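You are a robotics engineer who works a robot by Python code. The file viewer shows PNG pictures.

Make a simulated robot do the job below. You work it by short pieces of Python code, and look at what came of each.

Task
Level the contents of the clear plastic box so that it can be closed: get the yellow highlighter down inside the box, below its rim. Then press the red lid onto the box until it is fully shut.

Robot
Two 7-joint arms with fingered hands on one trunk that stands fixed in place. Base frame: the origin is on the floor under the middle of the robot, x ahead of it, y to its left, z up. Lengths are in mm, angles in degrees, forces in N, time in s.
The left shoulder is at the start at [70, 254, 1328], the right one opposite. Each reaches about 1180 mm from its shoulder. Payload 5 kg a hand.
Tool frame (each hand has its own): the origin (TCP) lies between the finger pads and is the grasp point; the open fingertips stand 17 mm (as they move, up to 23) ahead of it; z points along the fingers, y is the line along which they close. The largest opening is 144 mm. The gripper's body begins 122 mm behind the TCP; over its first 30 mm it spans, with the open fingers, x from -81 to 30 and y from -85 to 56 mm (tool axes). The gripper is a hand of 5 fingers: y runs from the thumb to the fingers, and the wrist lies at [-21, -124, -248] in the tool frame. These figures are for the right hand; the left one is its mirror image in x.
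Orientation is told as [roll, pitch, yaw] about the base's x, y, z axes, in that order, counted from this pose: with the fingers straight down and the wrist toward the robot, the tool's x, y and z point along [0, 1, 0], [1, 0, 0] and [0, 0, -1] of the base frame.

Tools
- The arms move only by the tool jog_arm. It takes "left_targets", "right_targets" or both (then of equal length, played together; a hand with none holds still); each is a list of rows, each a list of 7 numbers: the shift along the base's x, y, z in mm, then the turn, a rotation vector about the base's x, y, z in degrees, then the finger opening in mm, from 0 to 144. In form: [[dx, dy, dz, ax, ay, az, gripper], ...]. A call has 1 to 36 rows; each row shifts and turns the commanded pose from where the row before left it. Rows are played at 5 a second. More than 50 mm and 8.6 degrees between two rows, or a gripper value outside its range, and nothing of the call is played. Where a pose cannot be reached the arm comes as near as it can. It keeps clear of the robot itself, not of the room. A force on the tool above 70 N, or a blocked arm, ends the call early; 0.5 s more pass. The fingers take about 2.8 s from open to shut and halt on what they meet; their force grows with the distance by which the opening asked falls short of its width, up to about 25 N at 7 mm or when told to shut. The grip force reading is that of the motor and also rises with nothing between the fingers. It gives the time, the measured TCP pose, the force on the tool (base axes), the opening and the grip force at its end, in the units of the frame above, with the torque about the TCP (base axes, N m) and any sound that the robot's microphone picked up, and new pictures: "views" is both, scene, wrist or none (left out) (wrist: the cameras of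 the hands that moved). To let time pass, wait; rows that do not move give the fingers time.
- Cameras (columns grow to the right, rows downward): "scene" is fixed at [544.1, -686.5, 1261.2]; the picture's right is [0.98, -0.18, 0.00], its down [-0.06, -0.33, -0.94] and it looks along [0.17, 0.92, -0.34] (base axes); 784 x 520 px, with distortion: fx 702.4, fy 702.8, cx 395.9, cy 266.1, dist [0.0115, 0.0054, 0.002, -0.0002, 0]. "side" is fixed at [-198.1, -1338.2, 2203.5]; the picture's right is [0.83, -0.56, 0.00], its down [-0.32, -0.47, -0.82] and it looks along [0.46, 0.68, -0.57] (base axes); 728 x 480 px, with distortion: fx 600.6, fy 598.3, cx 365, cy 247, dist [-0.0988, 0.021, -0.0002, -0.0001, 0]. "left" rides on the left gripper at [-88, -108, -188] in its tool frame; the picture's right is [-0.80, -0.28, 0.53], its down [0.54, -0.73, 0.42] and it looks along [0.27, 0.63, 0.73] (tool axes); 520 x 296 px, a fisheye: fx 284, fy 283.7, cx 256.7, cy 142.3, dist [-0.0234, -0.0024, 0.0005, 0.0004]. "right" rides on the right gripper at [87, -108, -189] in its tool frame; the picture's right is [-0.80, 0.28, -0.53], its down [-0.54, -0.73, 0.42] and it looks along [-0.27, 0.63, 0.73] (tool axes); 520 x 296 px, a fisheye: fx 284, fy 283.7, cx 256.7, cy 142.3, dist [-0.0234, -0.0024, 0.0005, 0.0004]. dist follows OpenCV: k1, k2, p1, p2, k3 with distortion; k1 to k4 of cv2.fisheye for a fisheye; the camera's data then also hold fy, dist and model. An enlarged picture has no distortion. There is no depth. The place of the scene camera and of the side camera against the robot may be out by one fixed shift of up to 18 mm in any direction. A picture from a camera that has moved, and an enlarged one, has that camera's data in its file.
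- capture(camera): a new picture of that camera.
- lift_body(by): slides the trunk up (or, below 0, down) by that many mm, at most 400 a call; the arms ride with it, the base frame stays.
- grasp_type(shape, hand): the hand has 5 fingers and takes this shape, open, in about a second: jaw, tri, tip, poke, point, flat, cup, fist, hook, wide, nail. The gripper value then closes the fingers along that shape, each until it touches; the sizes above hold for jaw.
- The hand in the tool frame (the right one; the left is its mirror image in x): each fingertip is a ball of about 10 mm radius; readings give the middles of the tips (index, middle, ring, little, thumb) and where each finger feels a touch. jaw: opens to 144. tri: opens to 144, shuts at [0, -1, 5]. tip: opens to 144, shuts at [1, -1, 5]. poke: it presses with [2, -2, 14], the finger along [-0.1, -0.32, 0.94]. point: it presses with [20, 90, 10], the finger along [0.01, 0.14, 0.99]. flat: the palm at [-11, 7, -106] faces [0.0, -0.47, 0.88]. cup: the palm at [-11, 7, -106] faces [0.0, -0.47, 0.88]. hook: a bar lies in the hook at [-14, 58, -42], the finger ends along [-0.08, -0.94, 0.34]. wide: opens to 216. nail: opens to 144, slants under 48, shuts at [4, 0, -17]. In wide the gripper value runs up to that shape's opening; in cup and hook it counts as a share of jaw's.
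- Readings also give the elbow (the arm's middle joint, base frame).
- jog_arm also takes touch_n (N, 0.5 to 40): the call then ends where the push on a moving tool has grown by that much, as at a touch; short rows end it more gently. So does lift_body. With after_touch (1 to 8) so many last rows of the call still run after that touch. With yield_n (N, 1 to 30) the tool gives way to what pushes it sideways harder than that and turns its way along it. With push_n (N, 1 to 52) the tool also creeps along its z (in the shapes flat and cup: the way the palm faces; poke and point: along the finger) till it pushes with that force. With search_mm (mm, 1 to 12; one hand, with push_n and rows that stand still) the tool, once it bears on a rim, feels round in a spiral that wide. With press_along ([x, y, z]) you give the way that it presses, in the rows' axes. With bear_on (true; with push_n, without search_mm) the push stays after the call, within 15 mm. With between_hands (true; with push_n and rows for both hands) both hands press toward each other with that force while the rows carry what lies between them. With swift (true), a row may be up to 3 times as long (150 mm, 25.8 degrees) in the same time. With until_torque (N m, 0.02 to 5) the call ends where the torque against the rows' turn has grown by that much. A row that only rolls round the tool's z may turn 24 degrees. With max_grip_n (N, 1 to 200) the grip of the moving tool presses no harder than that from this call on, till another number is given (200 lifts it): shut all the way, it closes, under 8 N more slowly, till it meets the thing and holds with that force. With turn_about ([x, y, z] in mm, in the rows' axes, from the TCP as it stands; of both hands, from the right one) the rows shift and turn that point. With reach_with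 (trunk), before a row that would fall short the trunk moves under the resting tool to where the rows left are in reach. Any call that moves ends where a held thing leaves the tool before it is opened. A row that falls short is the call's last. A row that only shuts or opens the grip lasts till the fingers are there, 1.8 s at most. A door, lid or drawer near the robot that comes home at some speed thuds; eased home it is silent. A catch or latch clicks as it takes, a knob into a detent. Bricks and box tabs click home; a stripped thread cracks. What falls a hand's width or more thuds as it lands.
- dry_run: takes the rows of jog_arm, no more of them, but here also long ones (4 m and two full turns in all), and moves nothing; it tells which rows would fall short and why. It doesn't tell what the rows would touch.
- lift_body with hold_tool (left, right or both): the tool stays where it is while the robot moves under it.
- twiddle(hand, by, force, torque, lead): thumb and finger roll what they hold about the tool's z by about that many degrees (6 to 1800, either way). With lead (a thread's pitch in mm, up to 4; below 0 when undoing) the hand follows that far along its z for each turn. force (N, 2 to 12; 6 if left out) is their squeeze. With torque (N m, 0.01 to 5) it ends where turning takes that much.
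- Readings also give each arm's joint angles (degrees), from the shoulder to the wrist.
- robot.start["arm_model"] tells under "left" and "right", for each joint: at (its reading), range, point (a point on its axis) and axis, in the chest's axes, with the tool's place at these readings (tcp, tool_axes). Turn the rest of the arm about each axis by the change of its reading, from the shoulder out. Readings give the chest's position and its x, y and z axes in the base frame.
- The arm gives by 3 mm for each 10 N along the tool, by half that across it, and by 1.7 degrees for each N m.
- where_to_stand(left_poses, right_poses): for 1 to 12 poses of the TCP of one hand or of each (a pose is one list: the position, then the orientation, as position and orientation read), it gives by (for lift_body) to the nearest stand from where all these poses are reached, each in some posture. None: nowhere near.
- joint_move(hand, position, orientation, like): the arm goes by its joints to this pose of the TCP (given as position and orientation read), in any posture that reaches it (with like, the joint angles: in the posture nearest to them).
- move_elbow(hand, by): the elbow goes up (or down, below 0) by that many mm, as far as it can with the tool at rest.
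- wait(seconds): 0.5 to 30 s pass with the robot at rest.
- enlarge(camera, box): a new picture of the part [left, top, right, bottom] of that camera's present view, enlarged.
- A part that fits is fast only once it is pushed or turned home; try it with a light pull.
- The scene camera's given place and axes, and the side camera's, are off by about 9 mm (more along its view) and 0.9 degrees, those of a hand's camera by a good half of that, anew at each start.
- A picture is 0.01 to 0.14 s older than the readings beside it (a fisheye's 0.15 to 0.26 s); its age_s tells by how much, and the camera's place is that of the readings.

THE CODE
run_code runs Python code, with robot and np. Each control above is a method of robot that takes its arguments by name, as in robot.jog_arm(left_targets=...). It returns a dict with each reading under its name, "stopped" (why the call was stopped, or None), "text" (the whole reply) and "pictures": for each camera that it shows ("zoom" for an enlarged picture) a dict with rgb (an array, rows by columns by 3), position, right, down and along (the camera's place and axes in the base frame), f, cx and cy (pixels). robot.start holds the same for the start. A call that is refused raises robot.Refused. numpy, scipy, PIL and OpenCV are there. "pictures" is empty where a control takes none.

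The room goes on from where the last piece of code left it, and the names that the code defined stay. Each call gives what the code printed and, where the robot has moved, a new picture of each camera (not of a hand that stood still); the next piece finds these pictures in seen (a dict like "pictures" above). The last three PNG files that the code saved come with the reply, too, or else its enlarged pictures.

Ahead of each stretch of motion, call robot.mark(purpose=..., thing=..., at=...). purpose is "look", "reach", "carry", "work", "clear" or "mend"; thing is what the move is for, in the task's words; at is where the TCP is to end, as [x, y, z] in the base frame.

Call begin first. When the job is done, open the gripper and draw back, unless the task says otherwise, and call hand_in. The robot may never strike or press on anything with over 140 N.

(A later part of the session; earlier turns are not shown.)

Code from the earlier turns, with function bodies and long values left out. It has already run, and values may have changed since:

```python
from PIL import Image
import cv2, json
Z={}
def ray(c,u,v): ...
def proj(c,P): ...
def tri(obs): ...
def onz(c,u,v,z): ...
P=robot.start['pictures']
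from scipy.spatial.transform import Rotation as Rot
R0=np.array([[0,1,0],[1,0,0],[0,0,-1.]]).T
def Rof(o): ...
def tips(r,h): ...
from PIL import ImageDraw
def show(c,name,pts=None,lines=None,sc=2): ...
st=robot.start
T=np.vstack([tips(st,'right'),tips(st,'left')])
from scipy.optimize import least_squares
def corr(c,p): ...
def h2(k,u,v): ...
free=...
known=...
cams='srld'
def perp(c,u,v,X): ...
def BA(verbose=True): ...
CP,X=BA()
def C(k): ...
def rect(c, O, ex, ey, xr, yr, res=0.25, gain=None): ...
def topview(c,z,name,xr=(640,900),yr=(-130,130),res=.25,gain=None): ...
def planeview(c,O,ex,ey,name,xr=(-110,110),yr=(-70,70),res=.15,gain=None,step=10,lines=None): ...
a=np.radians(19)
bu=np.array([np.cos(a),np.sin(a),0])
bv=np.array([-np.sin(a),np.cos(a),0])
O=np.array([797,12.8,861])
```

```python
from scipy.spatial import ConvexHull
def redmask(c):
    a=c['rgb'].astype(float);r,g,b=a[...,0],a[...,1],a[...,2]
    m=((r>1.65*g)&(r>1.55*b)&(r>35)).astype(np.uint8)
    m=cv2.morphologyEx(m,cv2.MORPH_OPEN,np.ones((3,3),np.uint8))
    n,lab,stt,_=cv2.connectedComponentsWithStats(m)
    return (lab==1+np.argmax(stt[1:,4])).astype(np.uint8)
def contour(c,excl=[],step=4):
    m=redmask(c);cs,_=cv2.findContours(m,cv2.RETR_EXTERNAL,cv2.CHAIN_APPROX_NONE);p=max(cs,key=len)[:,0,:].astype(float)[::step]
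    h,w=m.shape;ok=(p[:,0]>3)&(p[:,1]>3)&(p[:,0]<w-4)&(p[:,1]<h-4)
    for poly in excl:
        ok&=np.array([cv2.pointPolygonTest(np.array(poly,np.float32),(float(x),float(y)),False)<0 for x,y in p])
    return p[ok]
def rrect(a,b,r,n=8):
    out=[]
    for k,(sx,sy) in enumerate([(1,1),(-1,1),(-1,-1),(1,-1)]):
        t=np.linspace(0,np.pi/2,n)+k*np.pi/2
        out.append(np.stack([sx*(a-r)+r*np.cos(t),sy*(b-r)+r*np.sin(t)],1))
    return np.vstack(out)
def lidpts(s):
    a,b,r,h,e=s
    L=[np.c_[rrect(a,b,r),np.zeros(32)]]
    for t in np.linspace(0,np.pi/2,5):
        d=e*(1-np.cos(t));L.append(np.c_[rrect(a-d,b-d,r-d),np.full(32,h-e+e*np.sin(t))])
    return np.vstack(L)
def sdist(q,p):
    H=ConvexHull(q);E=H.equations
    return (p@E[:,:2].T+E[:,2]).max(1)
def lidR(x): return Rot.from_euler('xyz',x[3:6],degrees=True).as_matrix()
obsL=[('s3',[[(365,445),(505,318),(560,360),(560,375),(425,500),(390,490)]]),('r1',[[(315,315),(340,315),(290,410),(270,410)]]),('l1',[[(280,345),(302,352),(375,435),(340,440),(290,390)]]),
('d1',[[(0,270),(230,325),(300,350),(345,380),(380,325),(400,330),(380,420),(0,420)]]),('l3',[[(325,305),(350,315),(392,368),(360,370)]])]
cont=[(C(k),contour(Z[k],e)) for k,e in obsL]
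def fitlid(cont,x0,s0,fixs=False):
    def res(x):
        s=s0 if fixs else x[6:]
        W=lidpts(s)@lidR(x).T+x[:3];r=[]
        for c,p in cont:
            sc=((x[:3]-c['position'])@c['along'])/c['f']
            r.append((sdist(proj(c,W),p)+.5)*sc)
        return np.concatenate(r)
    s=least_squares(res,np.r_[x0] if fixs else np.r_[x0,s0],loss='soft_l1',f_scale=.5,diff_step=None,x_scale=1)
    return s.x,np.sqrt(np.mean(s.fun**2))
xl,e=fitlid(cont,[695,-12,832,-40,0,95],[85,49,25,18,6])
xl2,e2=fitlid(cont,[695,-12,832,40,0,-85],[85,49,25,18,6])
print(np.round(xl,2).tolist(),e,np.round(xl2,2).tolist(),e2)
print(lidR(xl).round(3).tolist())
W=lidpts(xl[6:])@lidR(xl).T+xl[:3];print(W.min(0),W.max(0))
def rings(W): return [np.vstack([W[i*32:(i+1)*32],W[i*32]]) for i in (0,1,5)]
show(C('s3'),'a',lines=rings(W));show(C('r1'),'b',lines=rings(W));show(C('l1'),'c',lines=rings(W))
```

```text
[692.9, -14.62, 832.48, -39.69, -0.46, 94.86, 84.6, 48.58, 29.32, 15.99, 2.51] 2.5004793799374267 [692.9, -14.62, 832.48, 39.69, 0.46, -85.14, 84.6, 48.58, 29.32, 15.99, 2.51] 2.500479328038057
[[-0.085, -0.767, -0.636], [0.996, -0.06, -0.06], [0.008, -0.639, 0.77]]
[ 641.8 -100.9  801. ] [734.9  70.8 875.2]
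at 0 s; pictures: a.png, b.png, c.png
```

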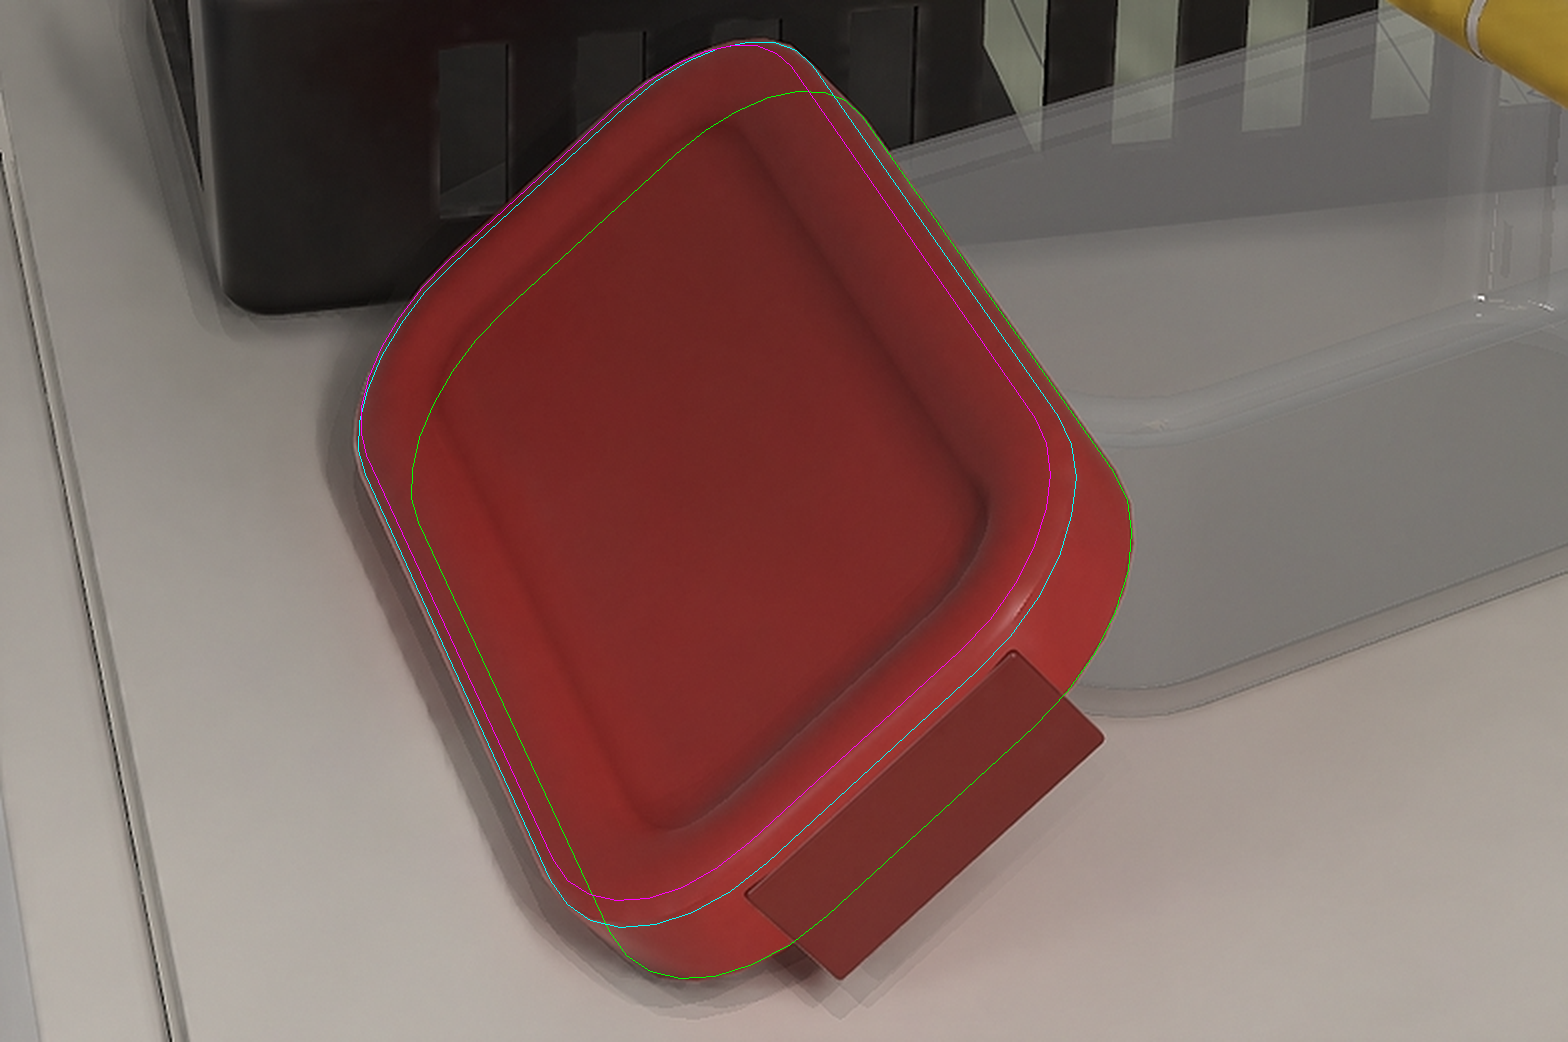

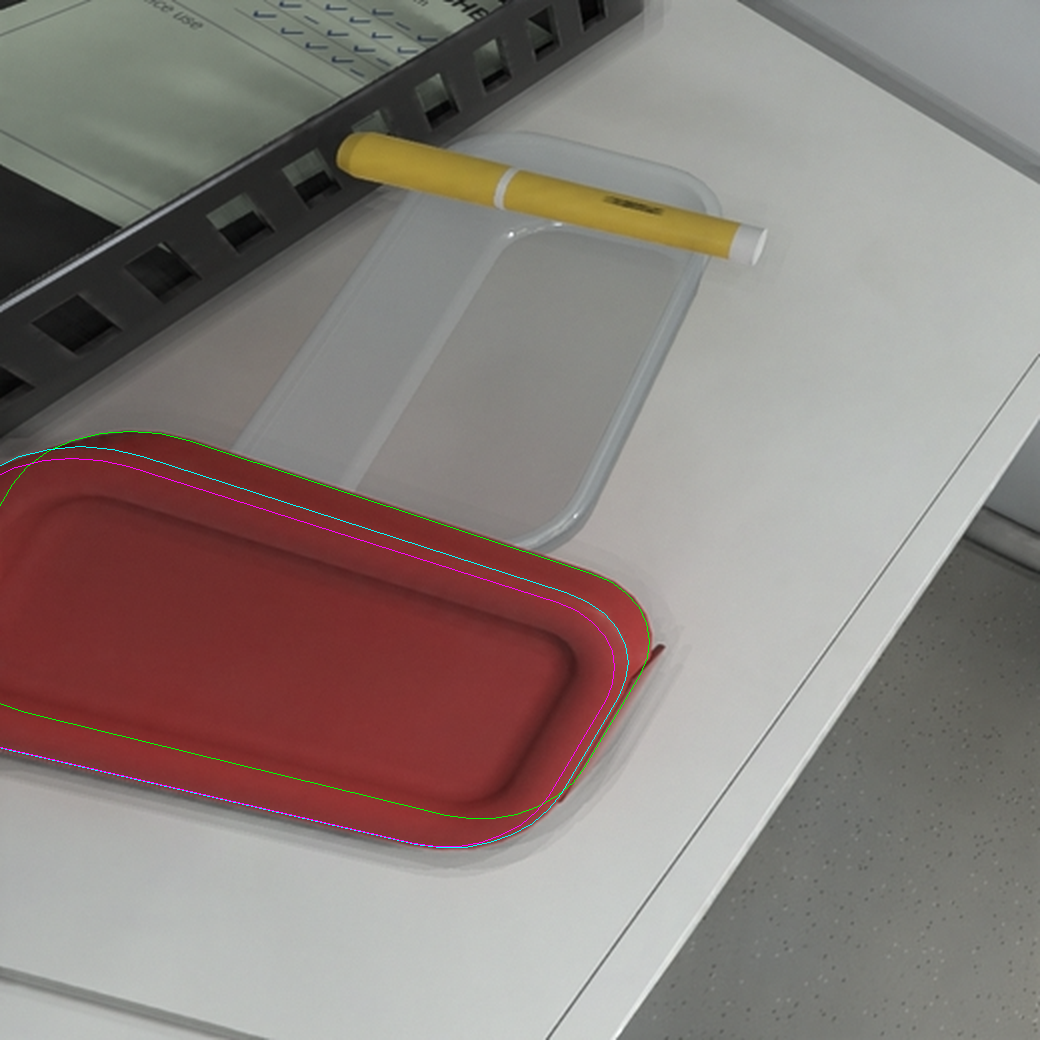

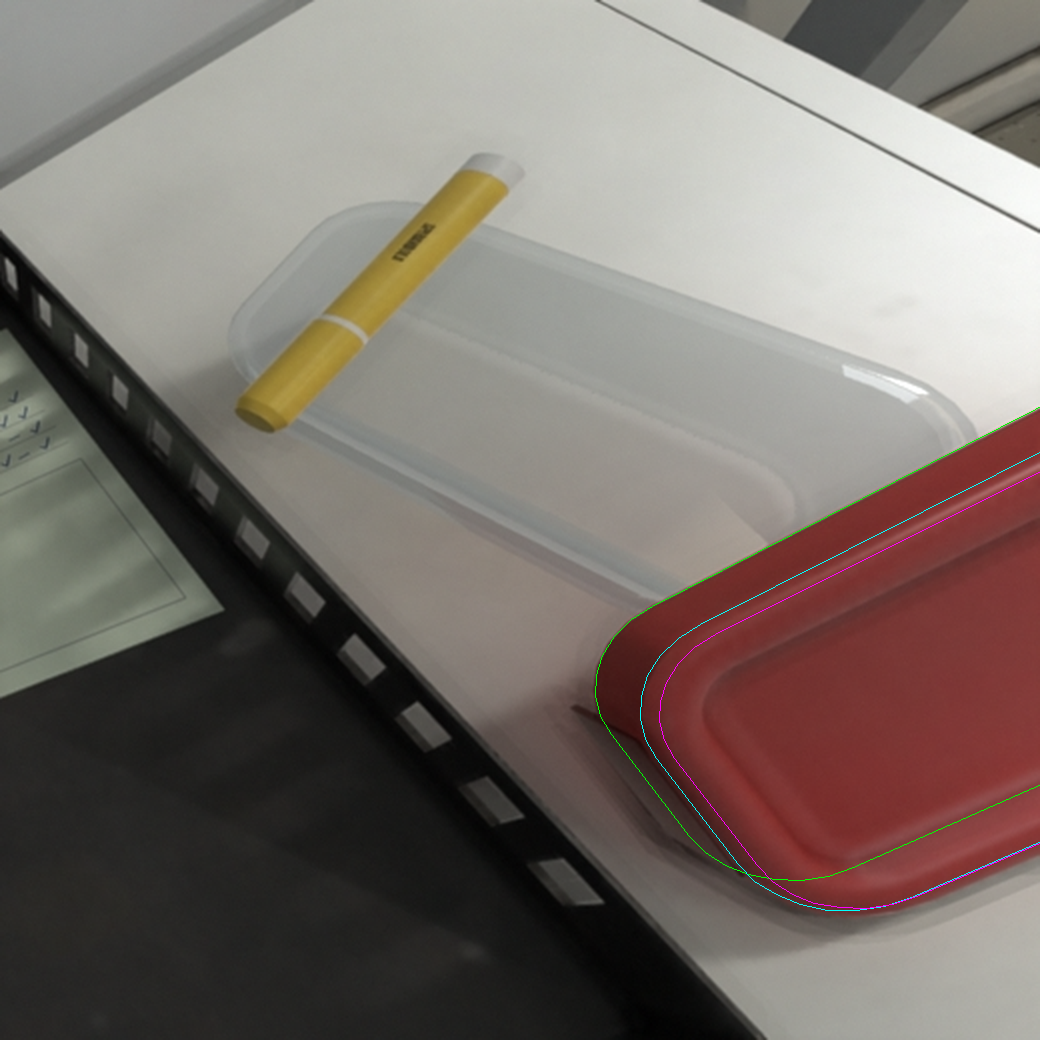

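```python
from scipy.spatial.transform import Slerp
LS=xl[6:].copy(); LR=lidR(xl); LC=xl[:3].copy()
BO=np.array([797,12.8,861])-2*bu
HC=(np.array([861.7,-29.1,869.5])+np.array([820.3,85.8,870.2]))/2
print('box',BO,'hl',HC)
def Ryaw(y): return Rof([0,0,y])
def ori(R): return Rot.from_matrix(R@R0.T).as_euler('xyz',degrees=True)
def row(p0,Ra,p1,Rb,g): return list(map(float,np.r_[np.array(p1)-p0,Rot.from_matrix(Rb@Ra.T).as_rotvec(degrees=True),g]))
def chain(p,R,ws):
    out=[]
    for p1,R1,g in ws:
        out.append(row(np.array(p,float),R,np.array(p1,float),R1,g));p,R=p1,R1
    return out
RL=np.stack([LR[:,1],LR[:,0],-LR[:,2]],1);print(np.linalg.det(RL),ori(RL))
p0=np.array(st['right_position']);Rs=Rof(st['right_orientation'])
n=LR[:,2]
ws=[(HC+[0,0,60],Ryaw(19),50),(HC,Ryaw(19),50),(HC+[0,0,25],Ryaw(19),10),(BO+[0,0,35],Ryaw(109),10),(BO+[0,0,-45],Ryaw(109),10),(BO+[0,0,50],Ryaw(109),30),
(LC+n*70,RL,140),(LC-n*8,RL,140),(LC+n*70,RL,140),(BO+[0,0,40],Ryaw(19),140),(BO+[0,0,-15],Ryaw(19),140)]
r=robot.dry_run(right_targets=chain(p0,Rs,ws));print(r['text'])
```

```text
box [795.1  12.1 861. ] hl [841.   28.3 869.9]
1.0000000000000004 [-39.7  -0.5  94.9]
right hand would fall short: row 4, 5, 6, 7 (row 4: joint 7 at its end (1 is at the shoulder); short by 31.0 mm and 56.0 degrees; another posture of the arm reaches the last pose; with reach_with the robot looks for a place from which the rows are in reach)
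right fingertips at the last pose, as now bent (base frame): [[867.0, 47.0, 843.0], [876.0, 24.0, 842.0], [884.0, 3.0, 848.0], [888.0, -19.0, 874.0], [714.0, -14.0, 844.0]]
at 0 s; pictures: scene, side
```

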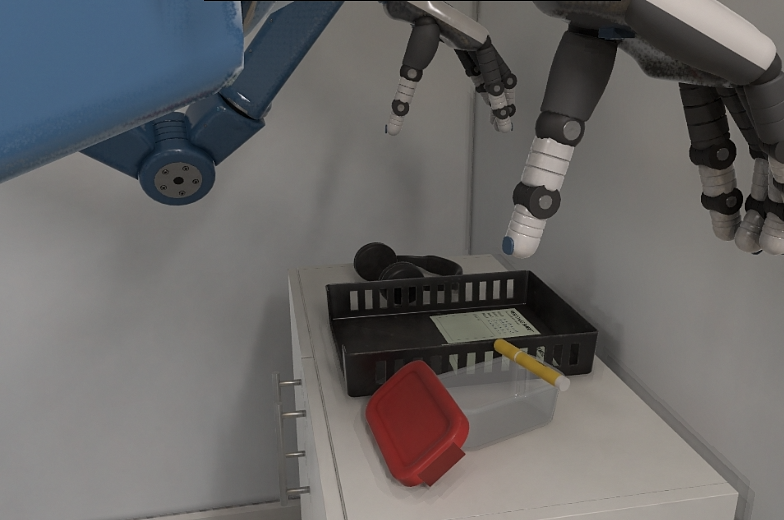

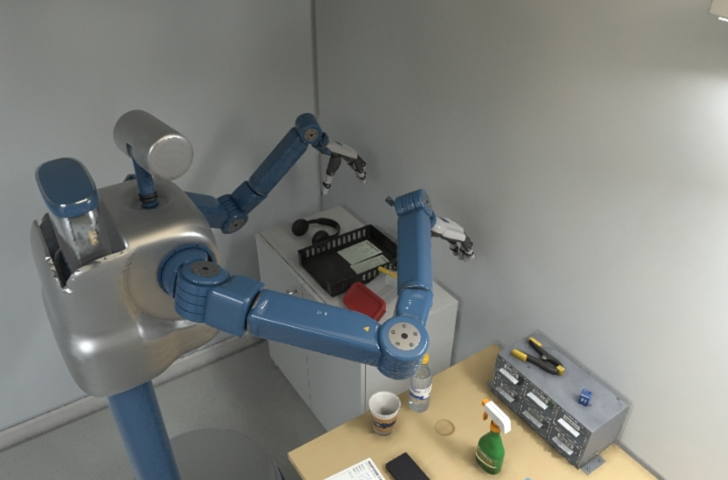

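```python
AM=st['arm_model']
def FK(h,q,r=st,allp=False):
    m=AM[h];Rm=np.eye(3);t=np.zeros(3);pts=[]
    for i in range(7):
        pt=np.array(m['point'][i]);ax=np.array(m['axis'][i]);ax/=np.linalg.norm(ax)
        pts.append(Rm@pt+t)
        Ri=Rot.from_rotvec(ax*np.radians(q[i]-m['at'][i])).as_matrix()
        t=t+Rm@(pt-Ri@pt);Rm=Rm@Ri
    A=np.array(r['chest axes']).T;c0=np.array(r['chest position'])
    p=c0+A@(Rm@np.array(m['tcp'])+t);Rt=A@Rm@np.array(m['tool_axes']).T
    if allp: return p,Rt,c0+np.array(pts)@A.T
    return p,Rt
def IK(h,p,R,q0,w=.05):
    rg=np.array(AM[h]['range']);q0=np.array(q0,float)
    def res(q):
        a,b=FK(h,q);return np.r_[a-p,5*Rot.from_matrix(b@R.T).as_rotvec(degrees=True),w*(q-q0)]
    s=least_squares(res,np.clip(q0,rg[:,0]+1,rg[:,1]-1),bounds=(rg[:,0],rg[:,1]));return s.x,np.linalg.norm(s.fun[:6])
qs=np.array(st['right_joint angles']);print(FK('right',qs)[0])
for q in ([73.9,49.4,-63.4,106.8,54.3,-83.4,51.4],[50,35,-35,90,20,-80,30]):
    print('--')
    for p,R,g in ws:
        q,e=IK('right',p,R,q);print(q,round(e,1),FK('right',q,allp=True)[2][3])
q1,_=IK('right',HC+[0,0,110],Ryaw(19),[60,40,-50,100,45,-83,40])
print(q1)
for t in np.linspace(0,1,11):
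    p,R,pts=FK('right',qs+(q1-qs)*t,allp=True);print(p,R[:,2].round(2),np.round(np.linalg.norm(p-(p0+(HC+[0,0,110]-p0)*t))))
```

```text
[ 787.  -251.3 1122.9]
--
[ 66.8  21.  -74.6  84.8  42.4 -66.8  45.3] 0.0 [ 486.  -389.7 1159.1]
[ 63.3  20.2 -76.2  81.6  39.3 -62.3  45.7] 0.0 [ 476.5 -383.2 1132.7]
[ 64.7  20.6 -75.5  83.1  40.6 -64.2  45.6] 0.0 [ 480.5 -386.3 1143.5]
[ 60.8  11.8 -54.3  57.9  86.1 -85.7 -73.7] 0.1 [ 484.8 -321.5 1119.4]
[ 57.7   9.5 -55.5  50.8  84.8 -81.6 -80.4] 0.0 [ 474.7 -302.7 1095.6]
[ 61.5  12.1 -54.1  58.8  86.4 -86.5 -72.6] 0.0 [ 487.1 -323.8 1124.8]
[ 21.8  29.9 -40.3 119.3  42.1 -60.  -56.2] 0.1 [ 249.7 -467.3  950.6]
[ 23.2  27.3 -42.  107.7  44.5 -53.  -63.2] 0.0 [ 261.8 -447.6  945.9]
[ 21.8  29.9 -40.2 119.3  42.1 -60.1 -56.3] 0.0 [ 249.3 -466.8  950.1]
[ 32.5  -0.3 -25.6  92.8   8.7 -85.4   9.8] 0.1 [ 348.1 -235.7  950.2]
[ 29.7   0.2 -26.3  89.6   7.9 -79.4   9.6] 0.0 [ 328.9 -239.5  936.6]
--
[ 49.   11.2 -46.   84.8  25.8 -78.8  26.9] 0.0 [ 435.8 -319.3 1041.5]
[ 45.9  11.1 -47.4  81.6  23.8 -73.2  26.7] 0.0 [ 419.4 -318.2 1021.4]
[ 47.1  11.2 -46.9  83.1  24.6 -75.6  26.8] 0.0 [ 426.1 -319.1 1029.4]
[ 54.2   5.2 -35.5  57.9  68.6 -95.6 -75.9] 0.1 [ 465.9 -275.8 1077. ]
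[ 51.9   3.9 -36.8  50.8  67.2 -90.1 -82.6] 0.0 [ 455.4 -264.6 1060.5]
[ 54.8   5.4 -35.3  58.8  69.  -96.5 -74.8] 0.0 [ 468.6 -277.1 1081.4]
[ 13.1  17.8 -26.9 119.3  39.7 -70.3 -69.2] 0.1 [ 202.  -381.4  895.9]
[ 14.8  16.2 -27.8 107.7  41.5 -63.1 -75.8] 0.0 [ 216.  -368.1  896.6]
[ 13.   17.7 -26.9 119.3  39.6 -70.3 -69.3] 0.0 [ 201.7 -380.8  895.6]
[ 28.6 -11.1 -14.2  92.8  -1.3 -86.2  -2.5] 0.1 [ 319.  -155.3  942.3]
[ 25.8 -10.3 -14.4  89.6  -1.3 -80.1  -2.7] 0.0 [ 299.9 -161.1  929.3]
[ 61.2  17.8 -60.1  86.6  37.8 -76.7  37.4]
[ 787.  -251.3 1122.9] [ 0.  0. -1.] 10.0
[ 771.9 -106.5 1140.8] [-0.1  0.5 -0.8] 127.0
[ 755.6    3.9 1209.9] [-0.2  0.9 -0.4] 238.0
[ 763.1   61.4 1303.3] [-0.2  1.   0.1] 326.0
[ 805.5   66.9 1382.2] [0.1 0.8 0.6] 381.0
[ 874.1   37.9 1412.7] [0.5 0.4 0.8] 398.0
[ 944.8   -0.2 1379.4] [0.8 0.1 0.6] 375.0
[ 989.3  -25.3 1290.8] [ 1.  -0.2  0.1] 316.0
[ 987.5  -26.3 1173.9] [ 0.9 -0.2 -0.5] 228.0
[ 934.6   -4.7 1061.3] [ 0.5 -0.1 -0.9] 119.0
[841.   28.3 979.9] [ 0.  0. -1.] 0.0
at 0 s; pictures: none, as the robot has not moved
```

```python
RLl=np.stack([-LR[:,1],-LR[:,0],-LR[:,2]],1);print(np.linalg.det(RLl),ori(RLl))
p0=np.array(st['left_position']);Rs=Rof(st['left_orientation'])
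ws=[(HC+[0,0,60],Ryaw(19),50),(HC,Ryaw(19),50),(HC+[0,0,25],Ryaw(19),10),(BO+[0,0,35],Ryaw(-71),10),(BO+[0,0,-45],Ryaw(-71),10),(BO+[0,0,50],Ryaw(-71),30),
(LC+n*70,RLl,140),(LC-n*8,RLl,140),(LC+n*70,RLl,140),(BO+[0,0,40],Ryaw(19),140),(BO+[0,0,-15],Ryaw(19),140)]
r=robot.dry_run(left_targets=chain(p0,Rs,ws));print(r['text'])
q=np.array(st['left_joint angles'])
for p,R,g in ws:
    q,e=IK('left',p,R,q);print(q,round(e,1),FK('left',q,allp=True)[2][3])
```

```text
1.0000000000000004 [ 39.7   0.5 -85.1]
every row is in reach
left fingertips at the last pose, as now bent (base frame): [[873.0, 31.0, 840.0], [866.0, 55.0, 839.0], [859.0, 77.0, 846.0], [849.0, 97.0, 872.0], [715.0, -14.0, 842.0]]
[ 42.4   2.5 -35.6  85.8  -3.2 -96.4  50.1] 0.0 [ 406.7  254.  1000.8]
[ 39.3   2.9 -36.7  82.6  -4.5 -90.7  51.9] 0.0 [388.3 256.7 982.8]
[ 40.5   2.8 -36.3  84.1  -3.9 -93.1  51.1] 0.0 [395.7 255.9 989.8]
[ 41.7   8.4 -26.8  79.4  50.6 -85.6 -40. ] 0.1 [ 402.6  306.5 1000.8]
[ 38.3   7.9 -27.7  74.   49.7 -79.  -45.2] 0.0 [382.8 302.2 981.2]
[ 42.4   8.4 -26.6  80.2  50.9 -86.8 -39.1] 0.0 [ 407.   307.  1005.5]
[ 18.6  19.5 -39.6 119.7  24.6 -67.3 -47.8] 0.0 [238.4 388.8 910.9]
[ 19.6  19.1 -39.9 108.7  27.2 -58.3 -52.6] 0.0 [246.2 385.7 913.1]
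[ 18.5  19.5 -39.6 119.7  24.6 -67.3 -47.8] 0.0 [238.3 388.8 910.8]
[ 29.2 -11.5 -20.9  91.4 -23.6 -93.5  35.2] 0.1 [321.2 147.9 945.6]
[ 26.4 -10.7 -21.3  88.2 -23.7 -87.9  37.6] 0.0 [302.9 154.7 932.5]
at 0 s; pictures: scene, side
```

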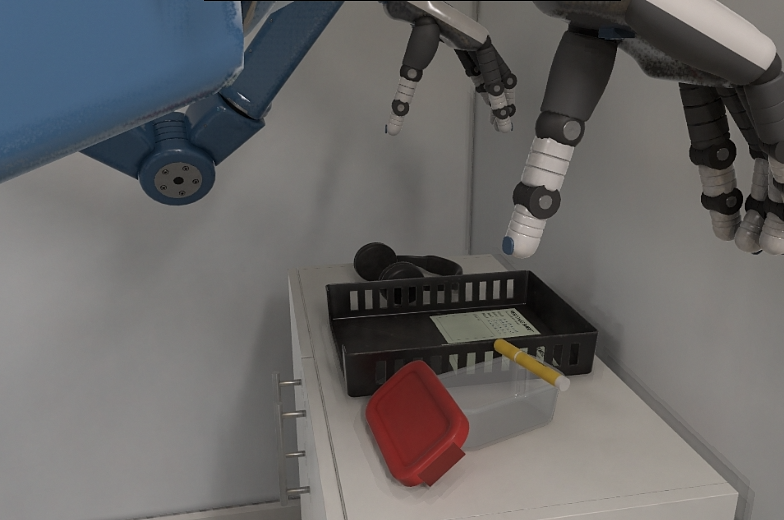

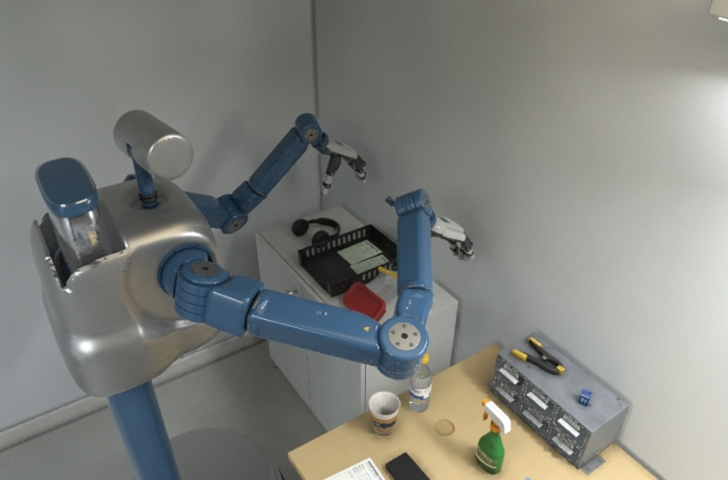

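```python
CMD={'p':np.array(st['left_position'],float),'R':Rof(st['left_orientation']),'g':144.}
def brief(r):
    print('stopped:',r['stopped'])
    for k in r:
        if k.startswith('left_') or 'sound' in k or 'touch' in k or k=='time_s': print(' ',k,r[k])
def path(ws,step=32,ang=6.5,nmin=1,ease=True):
    """rows through waypoints (p,R,g) with rounded corners and eased ends"""
    Ps=[CMD['p']]+[np.array(w[0],float) for w in ws];Rs=[CMD['R']]+[w[1] for w in ws];Gs=[CMD['g']]+[w[2] for w in ws]
    L=[max(np.linalg.norm(Ps[i+1]-Ps[i])/step,np.degrees(Rot.from_matrix(Rs[i+1]@Rs[i].T).magnitude())/ang,1e-3) for i in range(len(ws))]
    S=np.r_[0,np.cumsum(L)];N=max(nmin,int(np.ceil(S[-1]+(1.2 if ease else 0))))
    w=np.ones(N)
    if ease and N>=3: w[0]=.5;w[-1]=.4
    s=np.minimum(np.cumsum(w)/w.sum()*S[-1],S[-1])
    sl=Slerp(S,Rot.from_matrix(np.array(Rs)));Pa=np.array(Ps)
    return [(np.array([np.interp(t,S,Pa[:,k]) for k in range(3)]),sl(t).as_matrix(),float(np.interp(t,S,Gs))) for t in s]
def play(pts,**kw):
    rows=chain(CMD['p'],CMD['R'],pts)
    r=robot.jog_arm(left_targets=rows,**kw)
    if r['stopped'] is None: CMD.update(p=np.array(pts[-1][0],float),R=pts[-1][1],g=pts[-1][2])
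    else: CMD.update(p=np.array(r['left_position'],float),R=Rof(r['left_orientation']),g=pts[-1][2])
    global last; last=r
    print(len(rows),'rows');print(r['text']);return r
robot.mark(purpose='reach',thing='yellow highlighter',at=[float(x) for x in HC])
r=robot.grasp_type(shape='tip',hand='left');print(r['left_fingertips'],r['left_grip_width'],r['left_position'])
pts=path([(HC+[0,25,100],Ryaw(17),60),(HC+[0,0,45],Ryaw(19),42)])
r=play(pts)
```

```text
[[-0.9, 76.0, 5.4], [13.0, -4.9, -60.7], [36.5, -9.8, -76.1], [52.2, -13.4, -79.9], [0.2, -82.9, 3.0]] 139.9 [812.7, 303.7, 1120.2]
13 rows
time_s: 4.8
left_position: [839.2, 27.2, 913.6]
left_orientation: [-0.1, 0.1, 18.8]
left_wrist_force: [-0.7, -0.2, 0.3]
left_moment: [0.01, -0.07, 0.04]
left_grip_width: 41.8
left_gripper_force: 0.0
left_shape: tip
left_fingertips: [[-0.1, 29.8, 5.4], [10.7, -5.6, -66.8], [35.2, -9.3, -78.3], [51.9, -11.3, -87.7], [0.1, -33.3, 3.4]]
left_joint angles: [46.3, 9.1, -45.5, 86.9, 5.8, -95.8, 59.0]
left_elbow: [423.4, 302.8, 1021.4]
right_position: [795.4, -252.9, 1117.6]
right_orientation: [0.2, 0.1, 0.0]
right_wrist_force: [0.1, 0.2, 0.0]
right_moment: [-0.01, 0.0, 0.05]
right_grip_width: 143.6
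right_gripper_force: 0.1
right_shape: jaw
right_fingertips: [[8.7, 80.9, 4.6], [-15.9, 81.8, 6.1], [-39.5, 83.1, -0.6], [-61.0, 79.8, -26.1], [-0.6, -83.3, 2.8]]
right_joint angles: [74.0, 49.3, -63.4, 106.7, -125.6, 83.6, -128.6]
right_elbow: [392.0, -587.0, 1254.5]
left joints allow a turn about the tool's z of: [150.0, -60.0]
trunk travel left (down, up): [-425.0, 515.0]
chest position: [9.2, -2.2, 1326.7]
chest axes: [[1.0, 0.0, -0.0063], [0.0, 1.0, 0.0014], [0.0063, -0.0014, 1.0]]
at 5 s; pictures: scene, left, side
```

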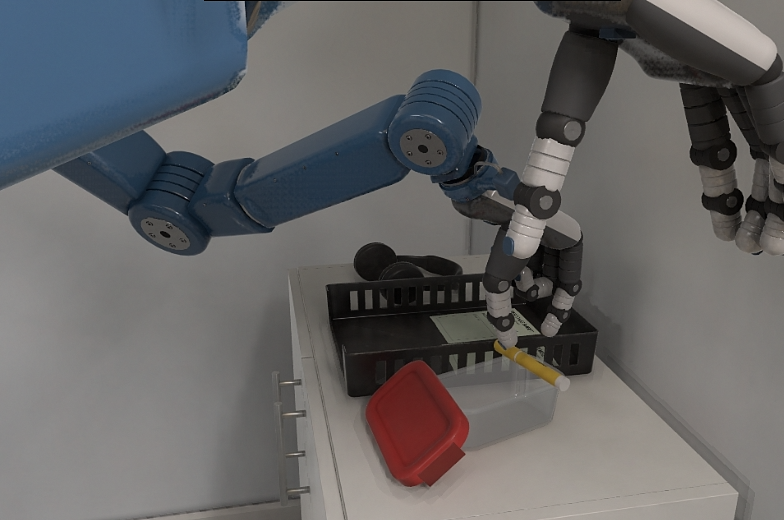

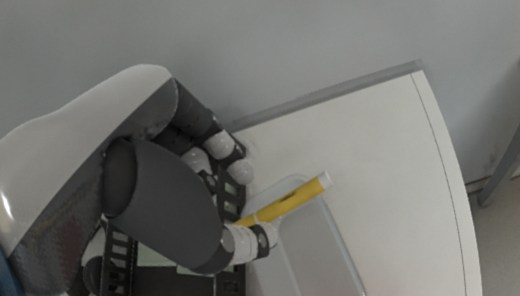

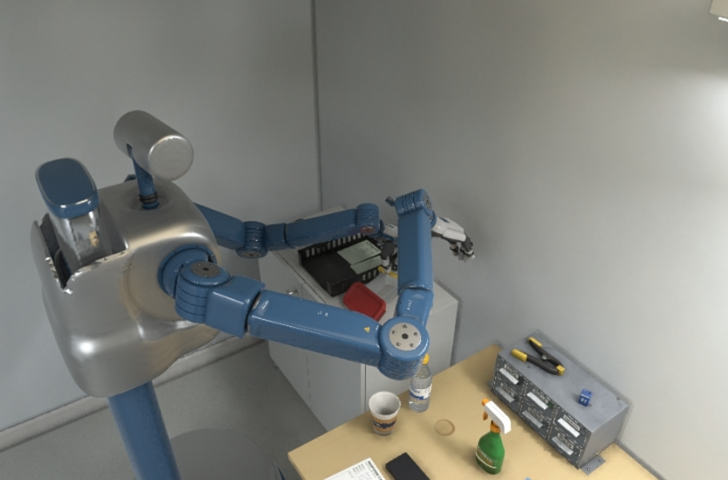

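```python
def zoom(k,cam,box):
    Z[k]=robot.enlarge(camera=cam,box=box)['pictures']['zoom'];return C(k)
TL=tips(last,'left')
hl=[np.array([861.7,-29.1,869.5]),np.array([820.3,85.8,870.2])]
rim=lambda O=BO,z=0:np.array([O+x*bu+y*bv+[0,0,z] for x,y in np.vstack([rrect(80,44.5,25),rrect(80,44.5,25)[:1]])])
show(zoom('s6','scene',[460,230,610,400]),'a',TL,[hl,rim()])
show(zoom('r6','right',[0,20,110,200]),'b',TL,[hl,rim()])
show(zoom('l6','left',[200,130,380,296]),'c',TL,[hl,rim()])
```

```text
at 5 s; pictures: a.png, b.png, c.png
```

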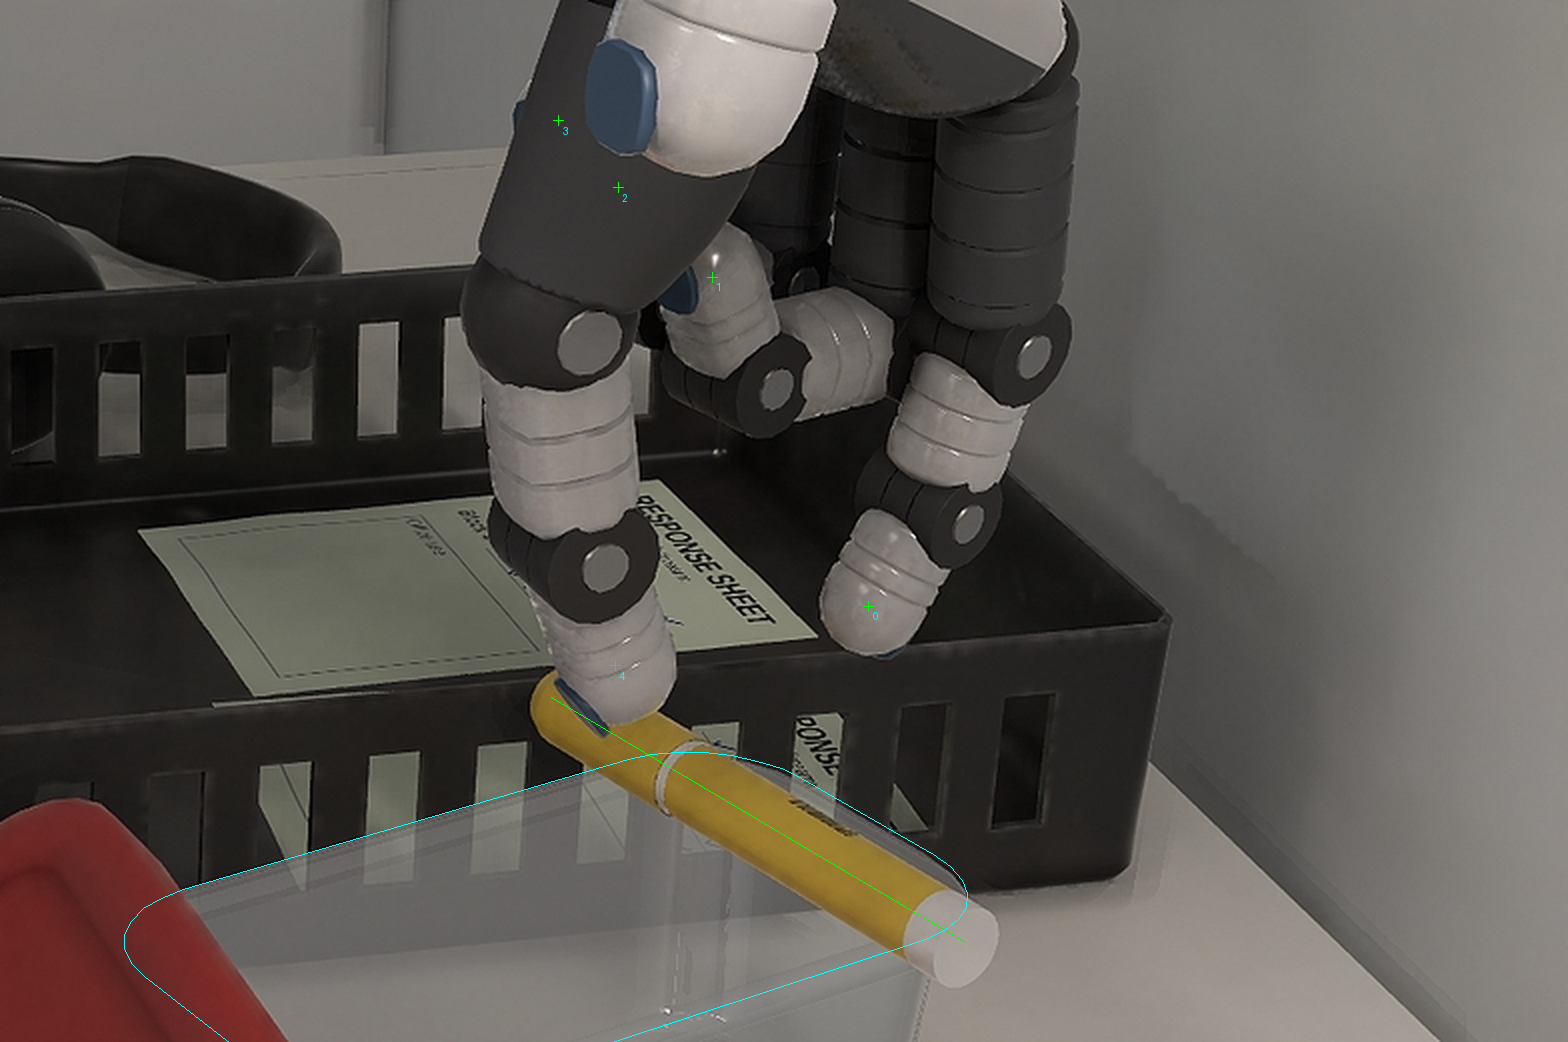

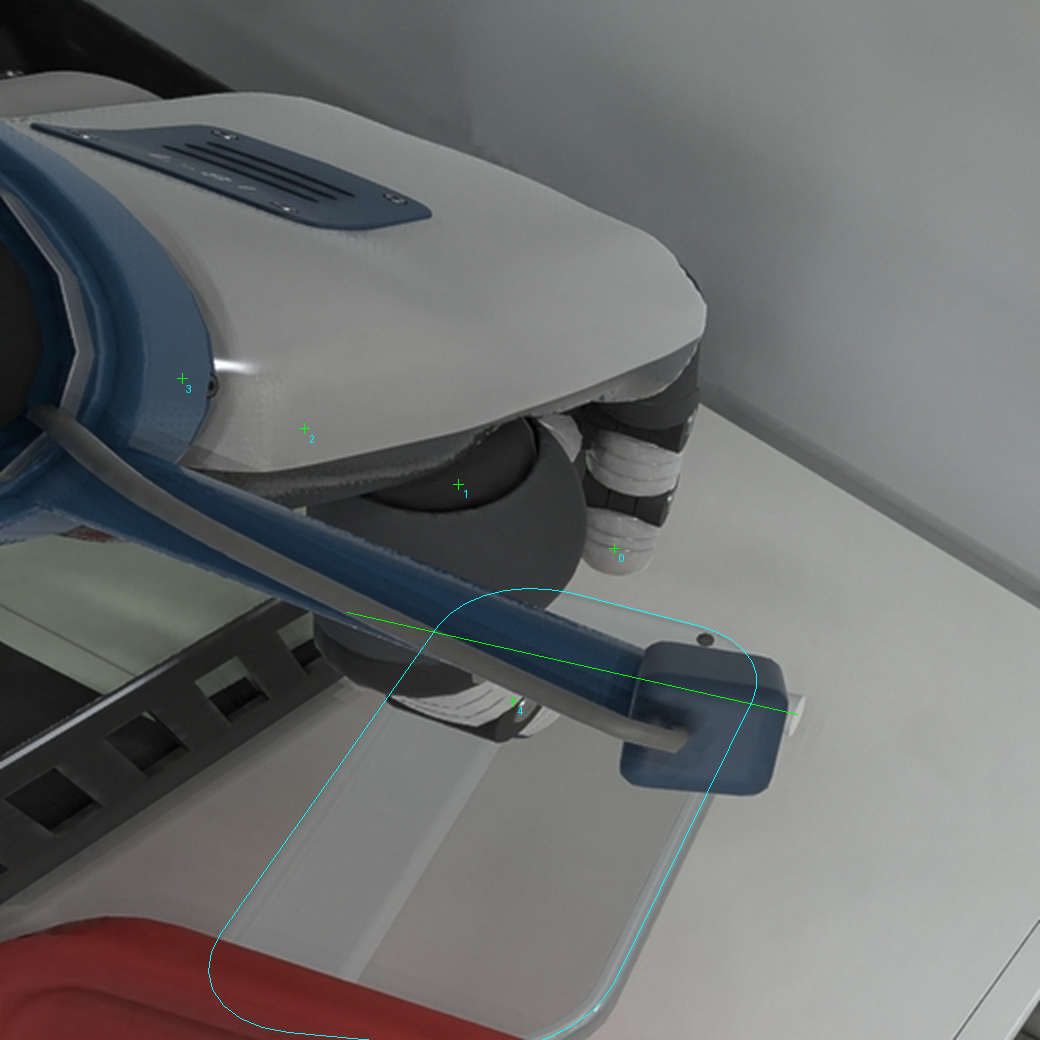

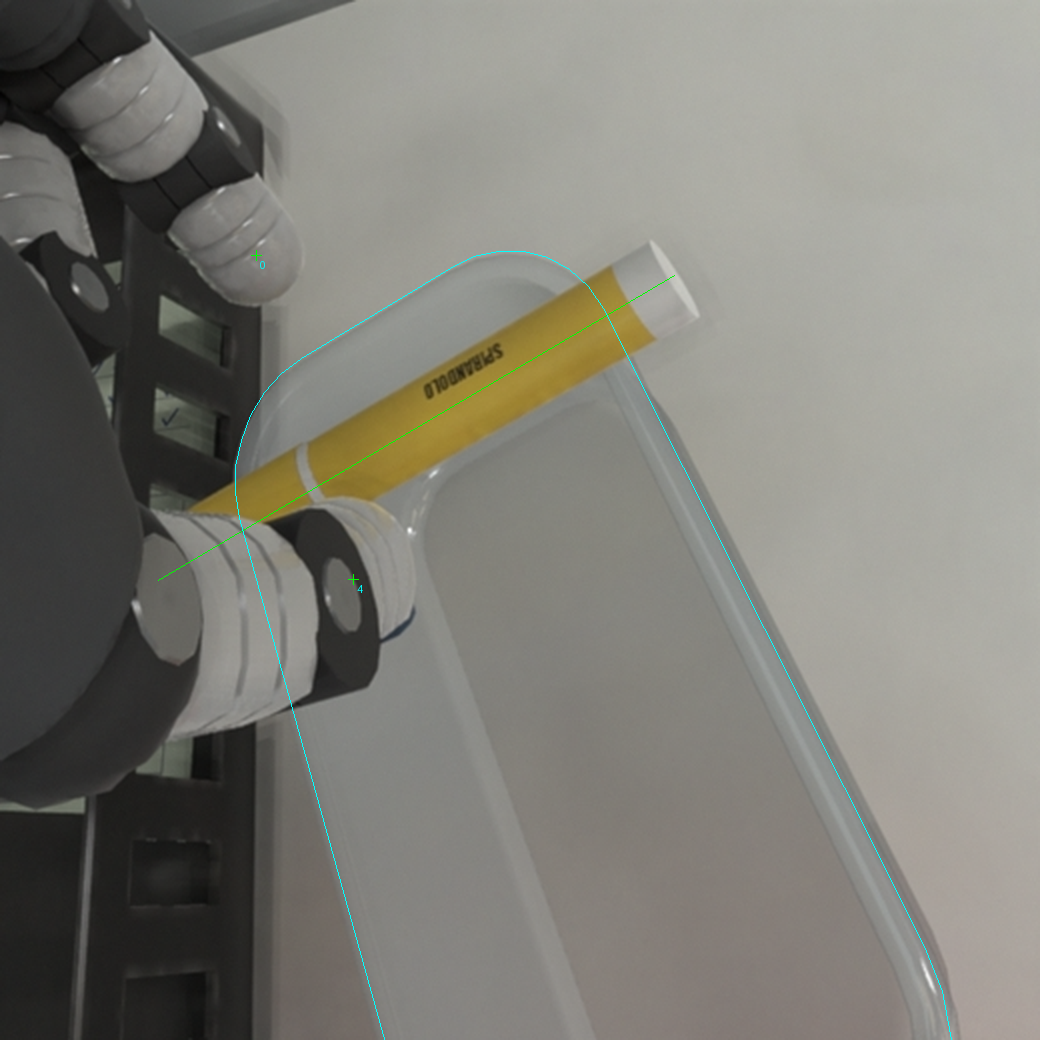

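```python
pL=np.array(last['left_position']);RLt=Rof(last['left_orientation'])
def tool(Pt): return (Pt-pL)@RLt
def t2(*ob):
    Pt,e=tri([(C(k),(u+.5)/2-.5,(v+.5)/2-.5) for k,u,v in ob]);return Pt,e
for nme,ob in {'thumb IP':[('s6',604,567),('l6',343,595)],'thumb MCP':[('s6',590,342),('l6',165,600)],'index DIP':[('s6',968,523),('l6',227,128)],'mid DIP':[('s6',777,388),('l6',90,286)]}.items():
    Pt,e=t2(*ob);print(nme,tool(Pt),e)
o,d=ray(C('s6'),1035/2,357/2)
for xx in(-9,-11,-13):
    t=(xx-tool(o)[0])/(d@RLt)[0];print('index PIP',tool(o+t*d))
print('mm/px(2x)',np.linalg.norm(pL-C('s6')['position'])/C('s6')['f']/2)
```

```text
thumb IP [-10.5 -45.2 -23.7] [0.5, 0.5]
thumb MCP [-14.5 -54.4 -71.2] [0.3, 0.3]
index DIP [-11.3  43.5 -13.4] [0.1, 0.1]
mid DIP [  3.8   6.4 -44.1] [0.2, 0.2]
index PIP [ -9.   60.4 -44. ]
index PIP [-11.   58.4 -45. ]
index PIP [-13.   56.3 -46.1]
mm/px(2x) 0.19789457780487205
at 5 s; pictures: none, as the robot has not moved
```

```python
off=CMD['p']-np.array(last['left_position']);print(off)
G=HC+22*bv-0.5*bu;G[2]=876
robot.mark(purpose='reach',thing='yellow highlighter',at=[float(x) for x in G])
pts=path([(G+off+[0,0,16],Ryaw(19.3),27),(G+off,Ryaw(19.3),26)],step=9)
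r=play(pts,touch_n=3)
TL=tips(last,'left')
print([( (t-BO)@bu,(t-BO)@bv,t[2]) for t in TL[[0,4]]])
show(zoom('s6','scene',[470,300,590,400]),'a',TL,[hl,rim()])
show(zoom('l6','left',[190,130,340,280]),'c',TL,[hl,rim()])
```

```text
[1.8 1.1 1.2]
7 rows
time_s: 7.4
left_position: [834.3, 50.8, 879.0]
left_orientation: [0.1, 0.0, 19.3]
left_wrist_force: [0.3, -0.2, 0.5]
left_moment: [0.03, -0.02, -0.03]
left_grip_width: 26.3
left_gripper_force: 0.0
left_shape: tip
left_fingertips: [[0.2, 23.3, 6.7], [10.7, -5.6, -66.8], [35.0, -10.2, -78.2], [51.9, -11.3, -87.7], [-0.1, -25.0, 3.6]]
left_touch: [[-4.2, 24.9, 18.9], -, -, -, -]
left_joint angles: [43.5, 11.5, -45.8, 87.5, 5.4, -92.8, 59.9]
left_elbow: [406.4, 321.7, 1007.9]
right_position: [795.4, -253.1, 1117.4]
right_orientation: [0.2, 0.2, 0.0]
right_wrist_force: [-0.1, -1.8, 0.4]
right_moment: [-0.01, 0.0, 0.03]
right_grip_width: 143.6
right_gripper_force: 0.0
right_shape: jaw
right_fingertips: [[8.7, 80.9, 4.6], [-15.9, 81.8, 6.1], [-39.5, 83.1, -0.6], [-61.0, 79.8, -26.1], [-0.6, -83.3, 2.8]]
right_joint angles: [73.9, 49.4, -63.4, 106.7, -125.7, 83.5, -128.6]
right_elbow: [392.0, -587.0, 1254.5]
left joints allow a turn about the tool's z of: [150.0, -50.0]
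trunk travel left (down, up): [-425.0, 515.0]
chest position: [8.1, -1.7, 1326.7]
chest axes: [[1.0, 0.0, -0.0061], [0.0, 1.0, 0.0014], [0.0061, -0.0014, 1.0]]
stopped in row 7 (left hand): the force on the tool changed by as much as was asked; the commanded pose now lies on the row's line, as far along as the tool got
[(np.float64(72.93800492962961), np.float64(24.119702162387682), np.float64(872.3003592703542)), (np.float64(24.640266130112106), np.float64(23.561399234807386), np.float64(875.3998309502756))]
at 7 s; pictures: scene, left, side, a.png, c.png
```

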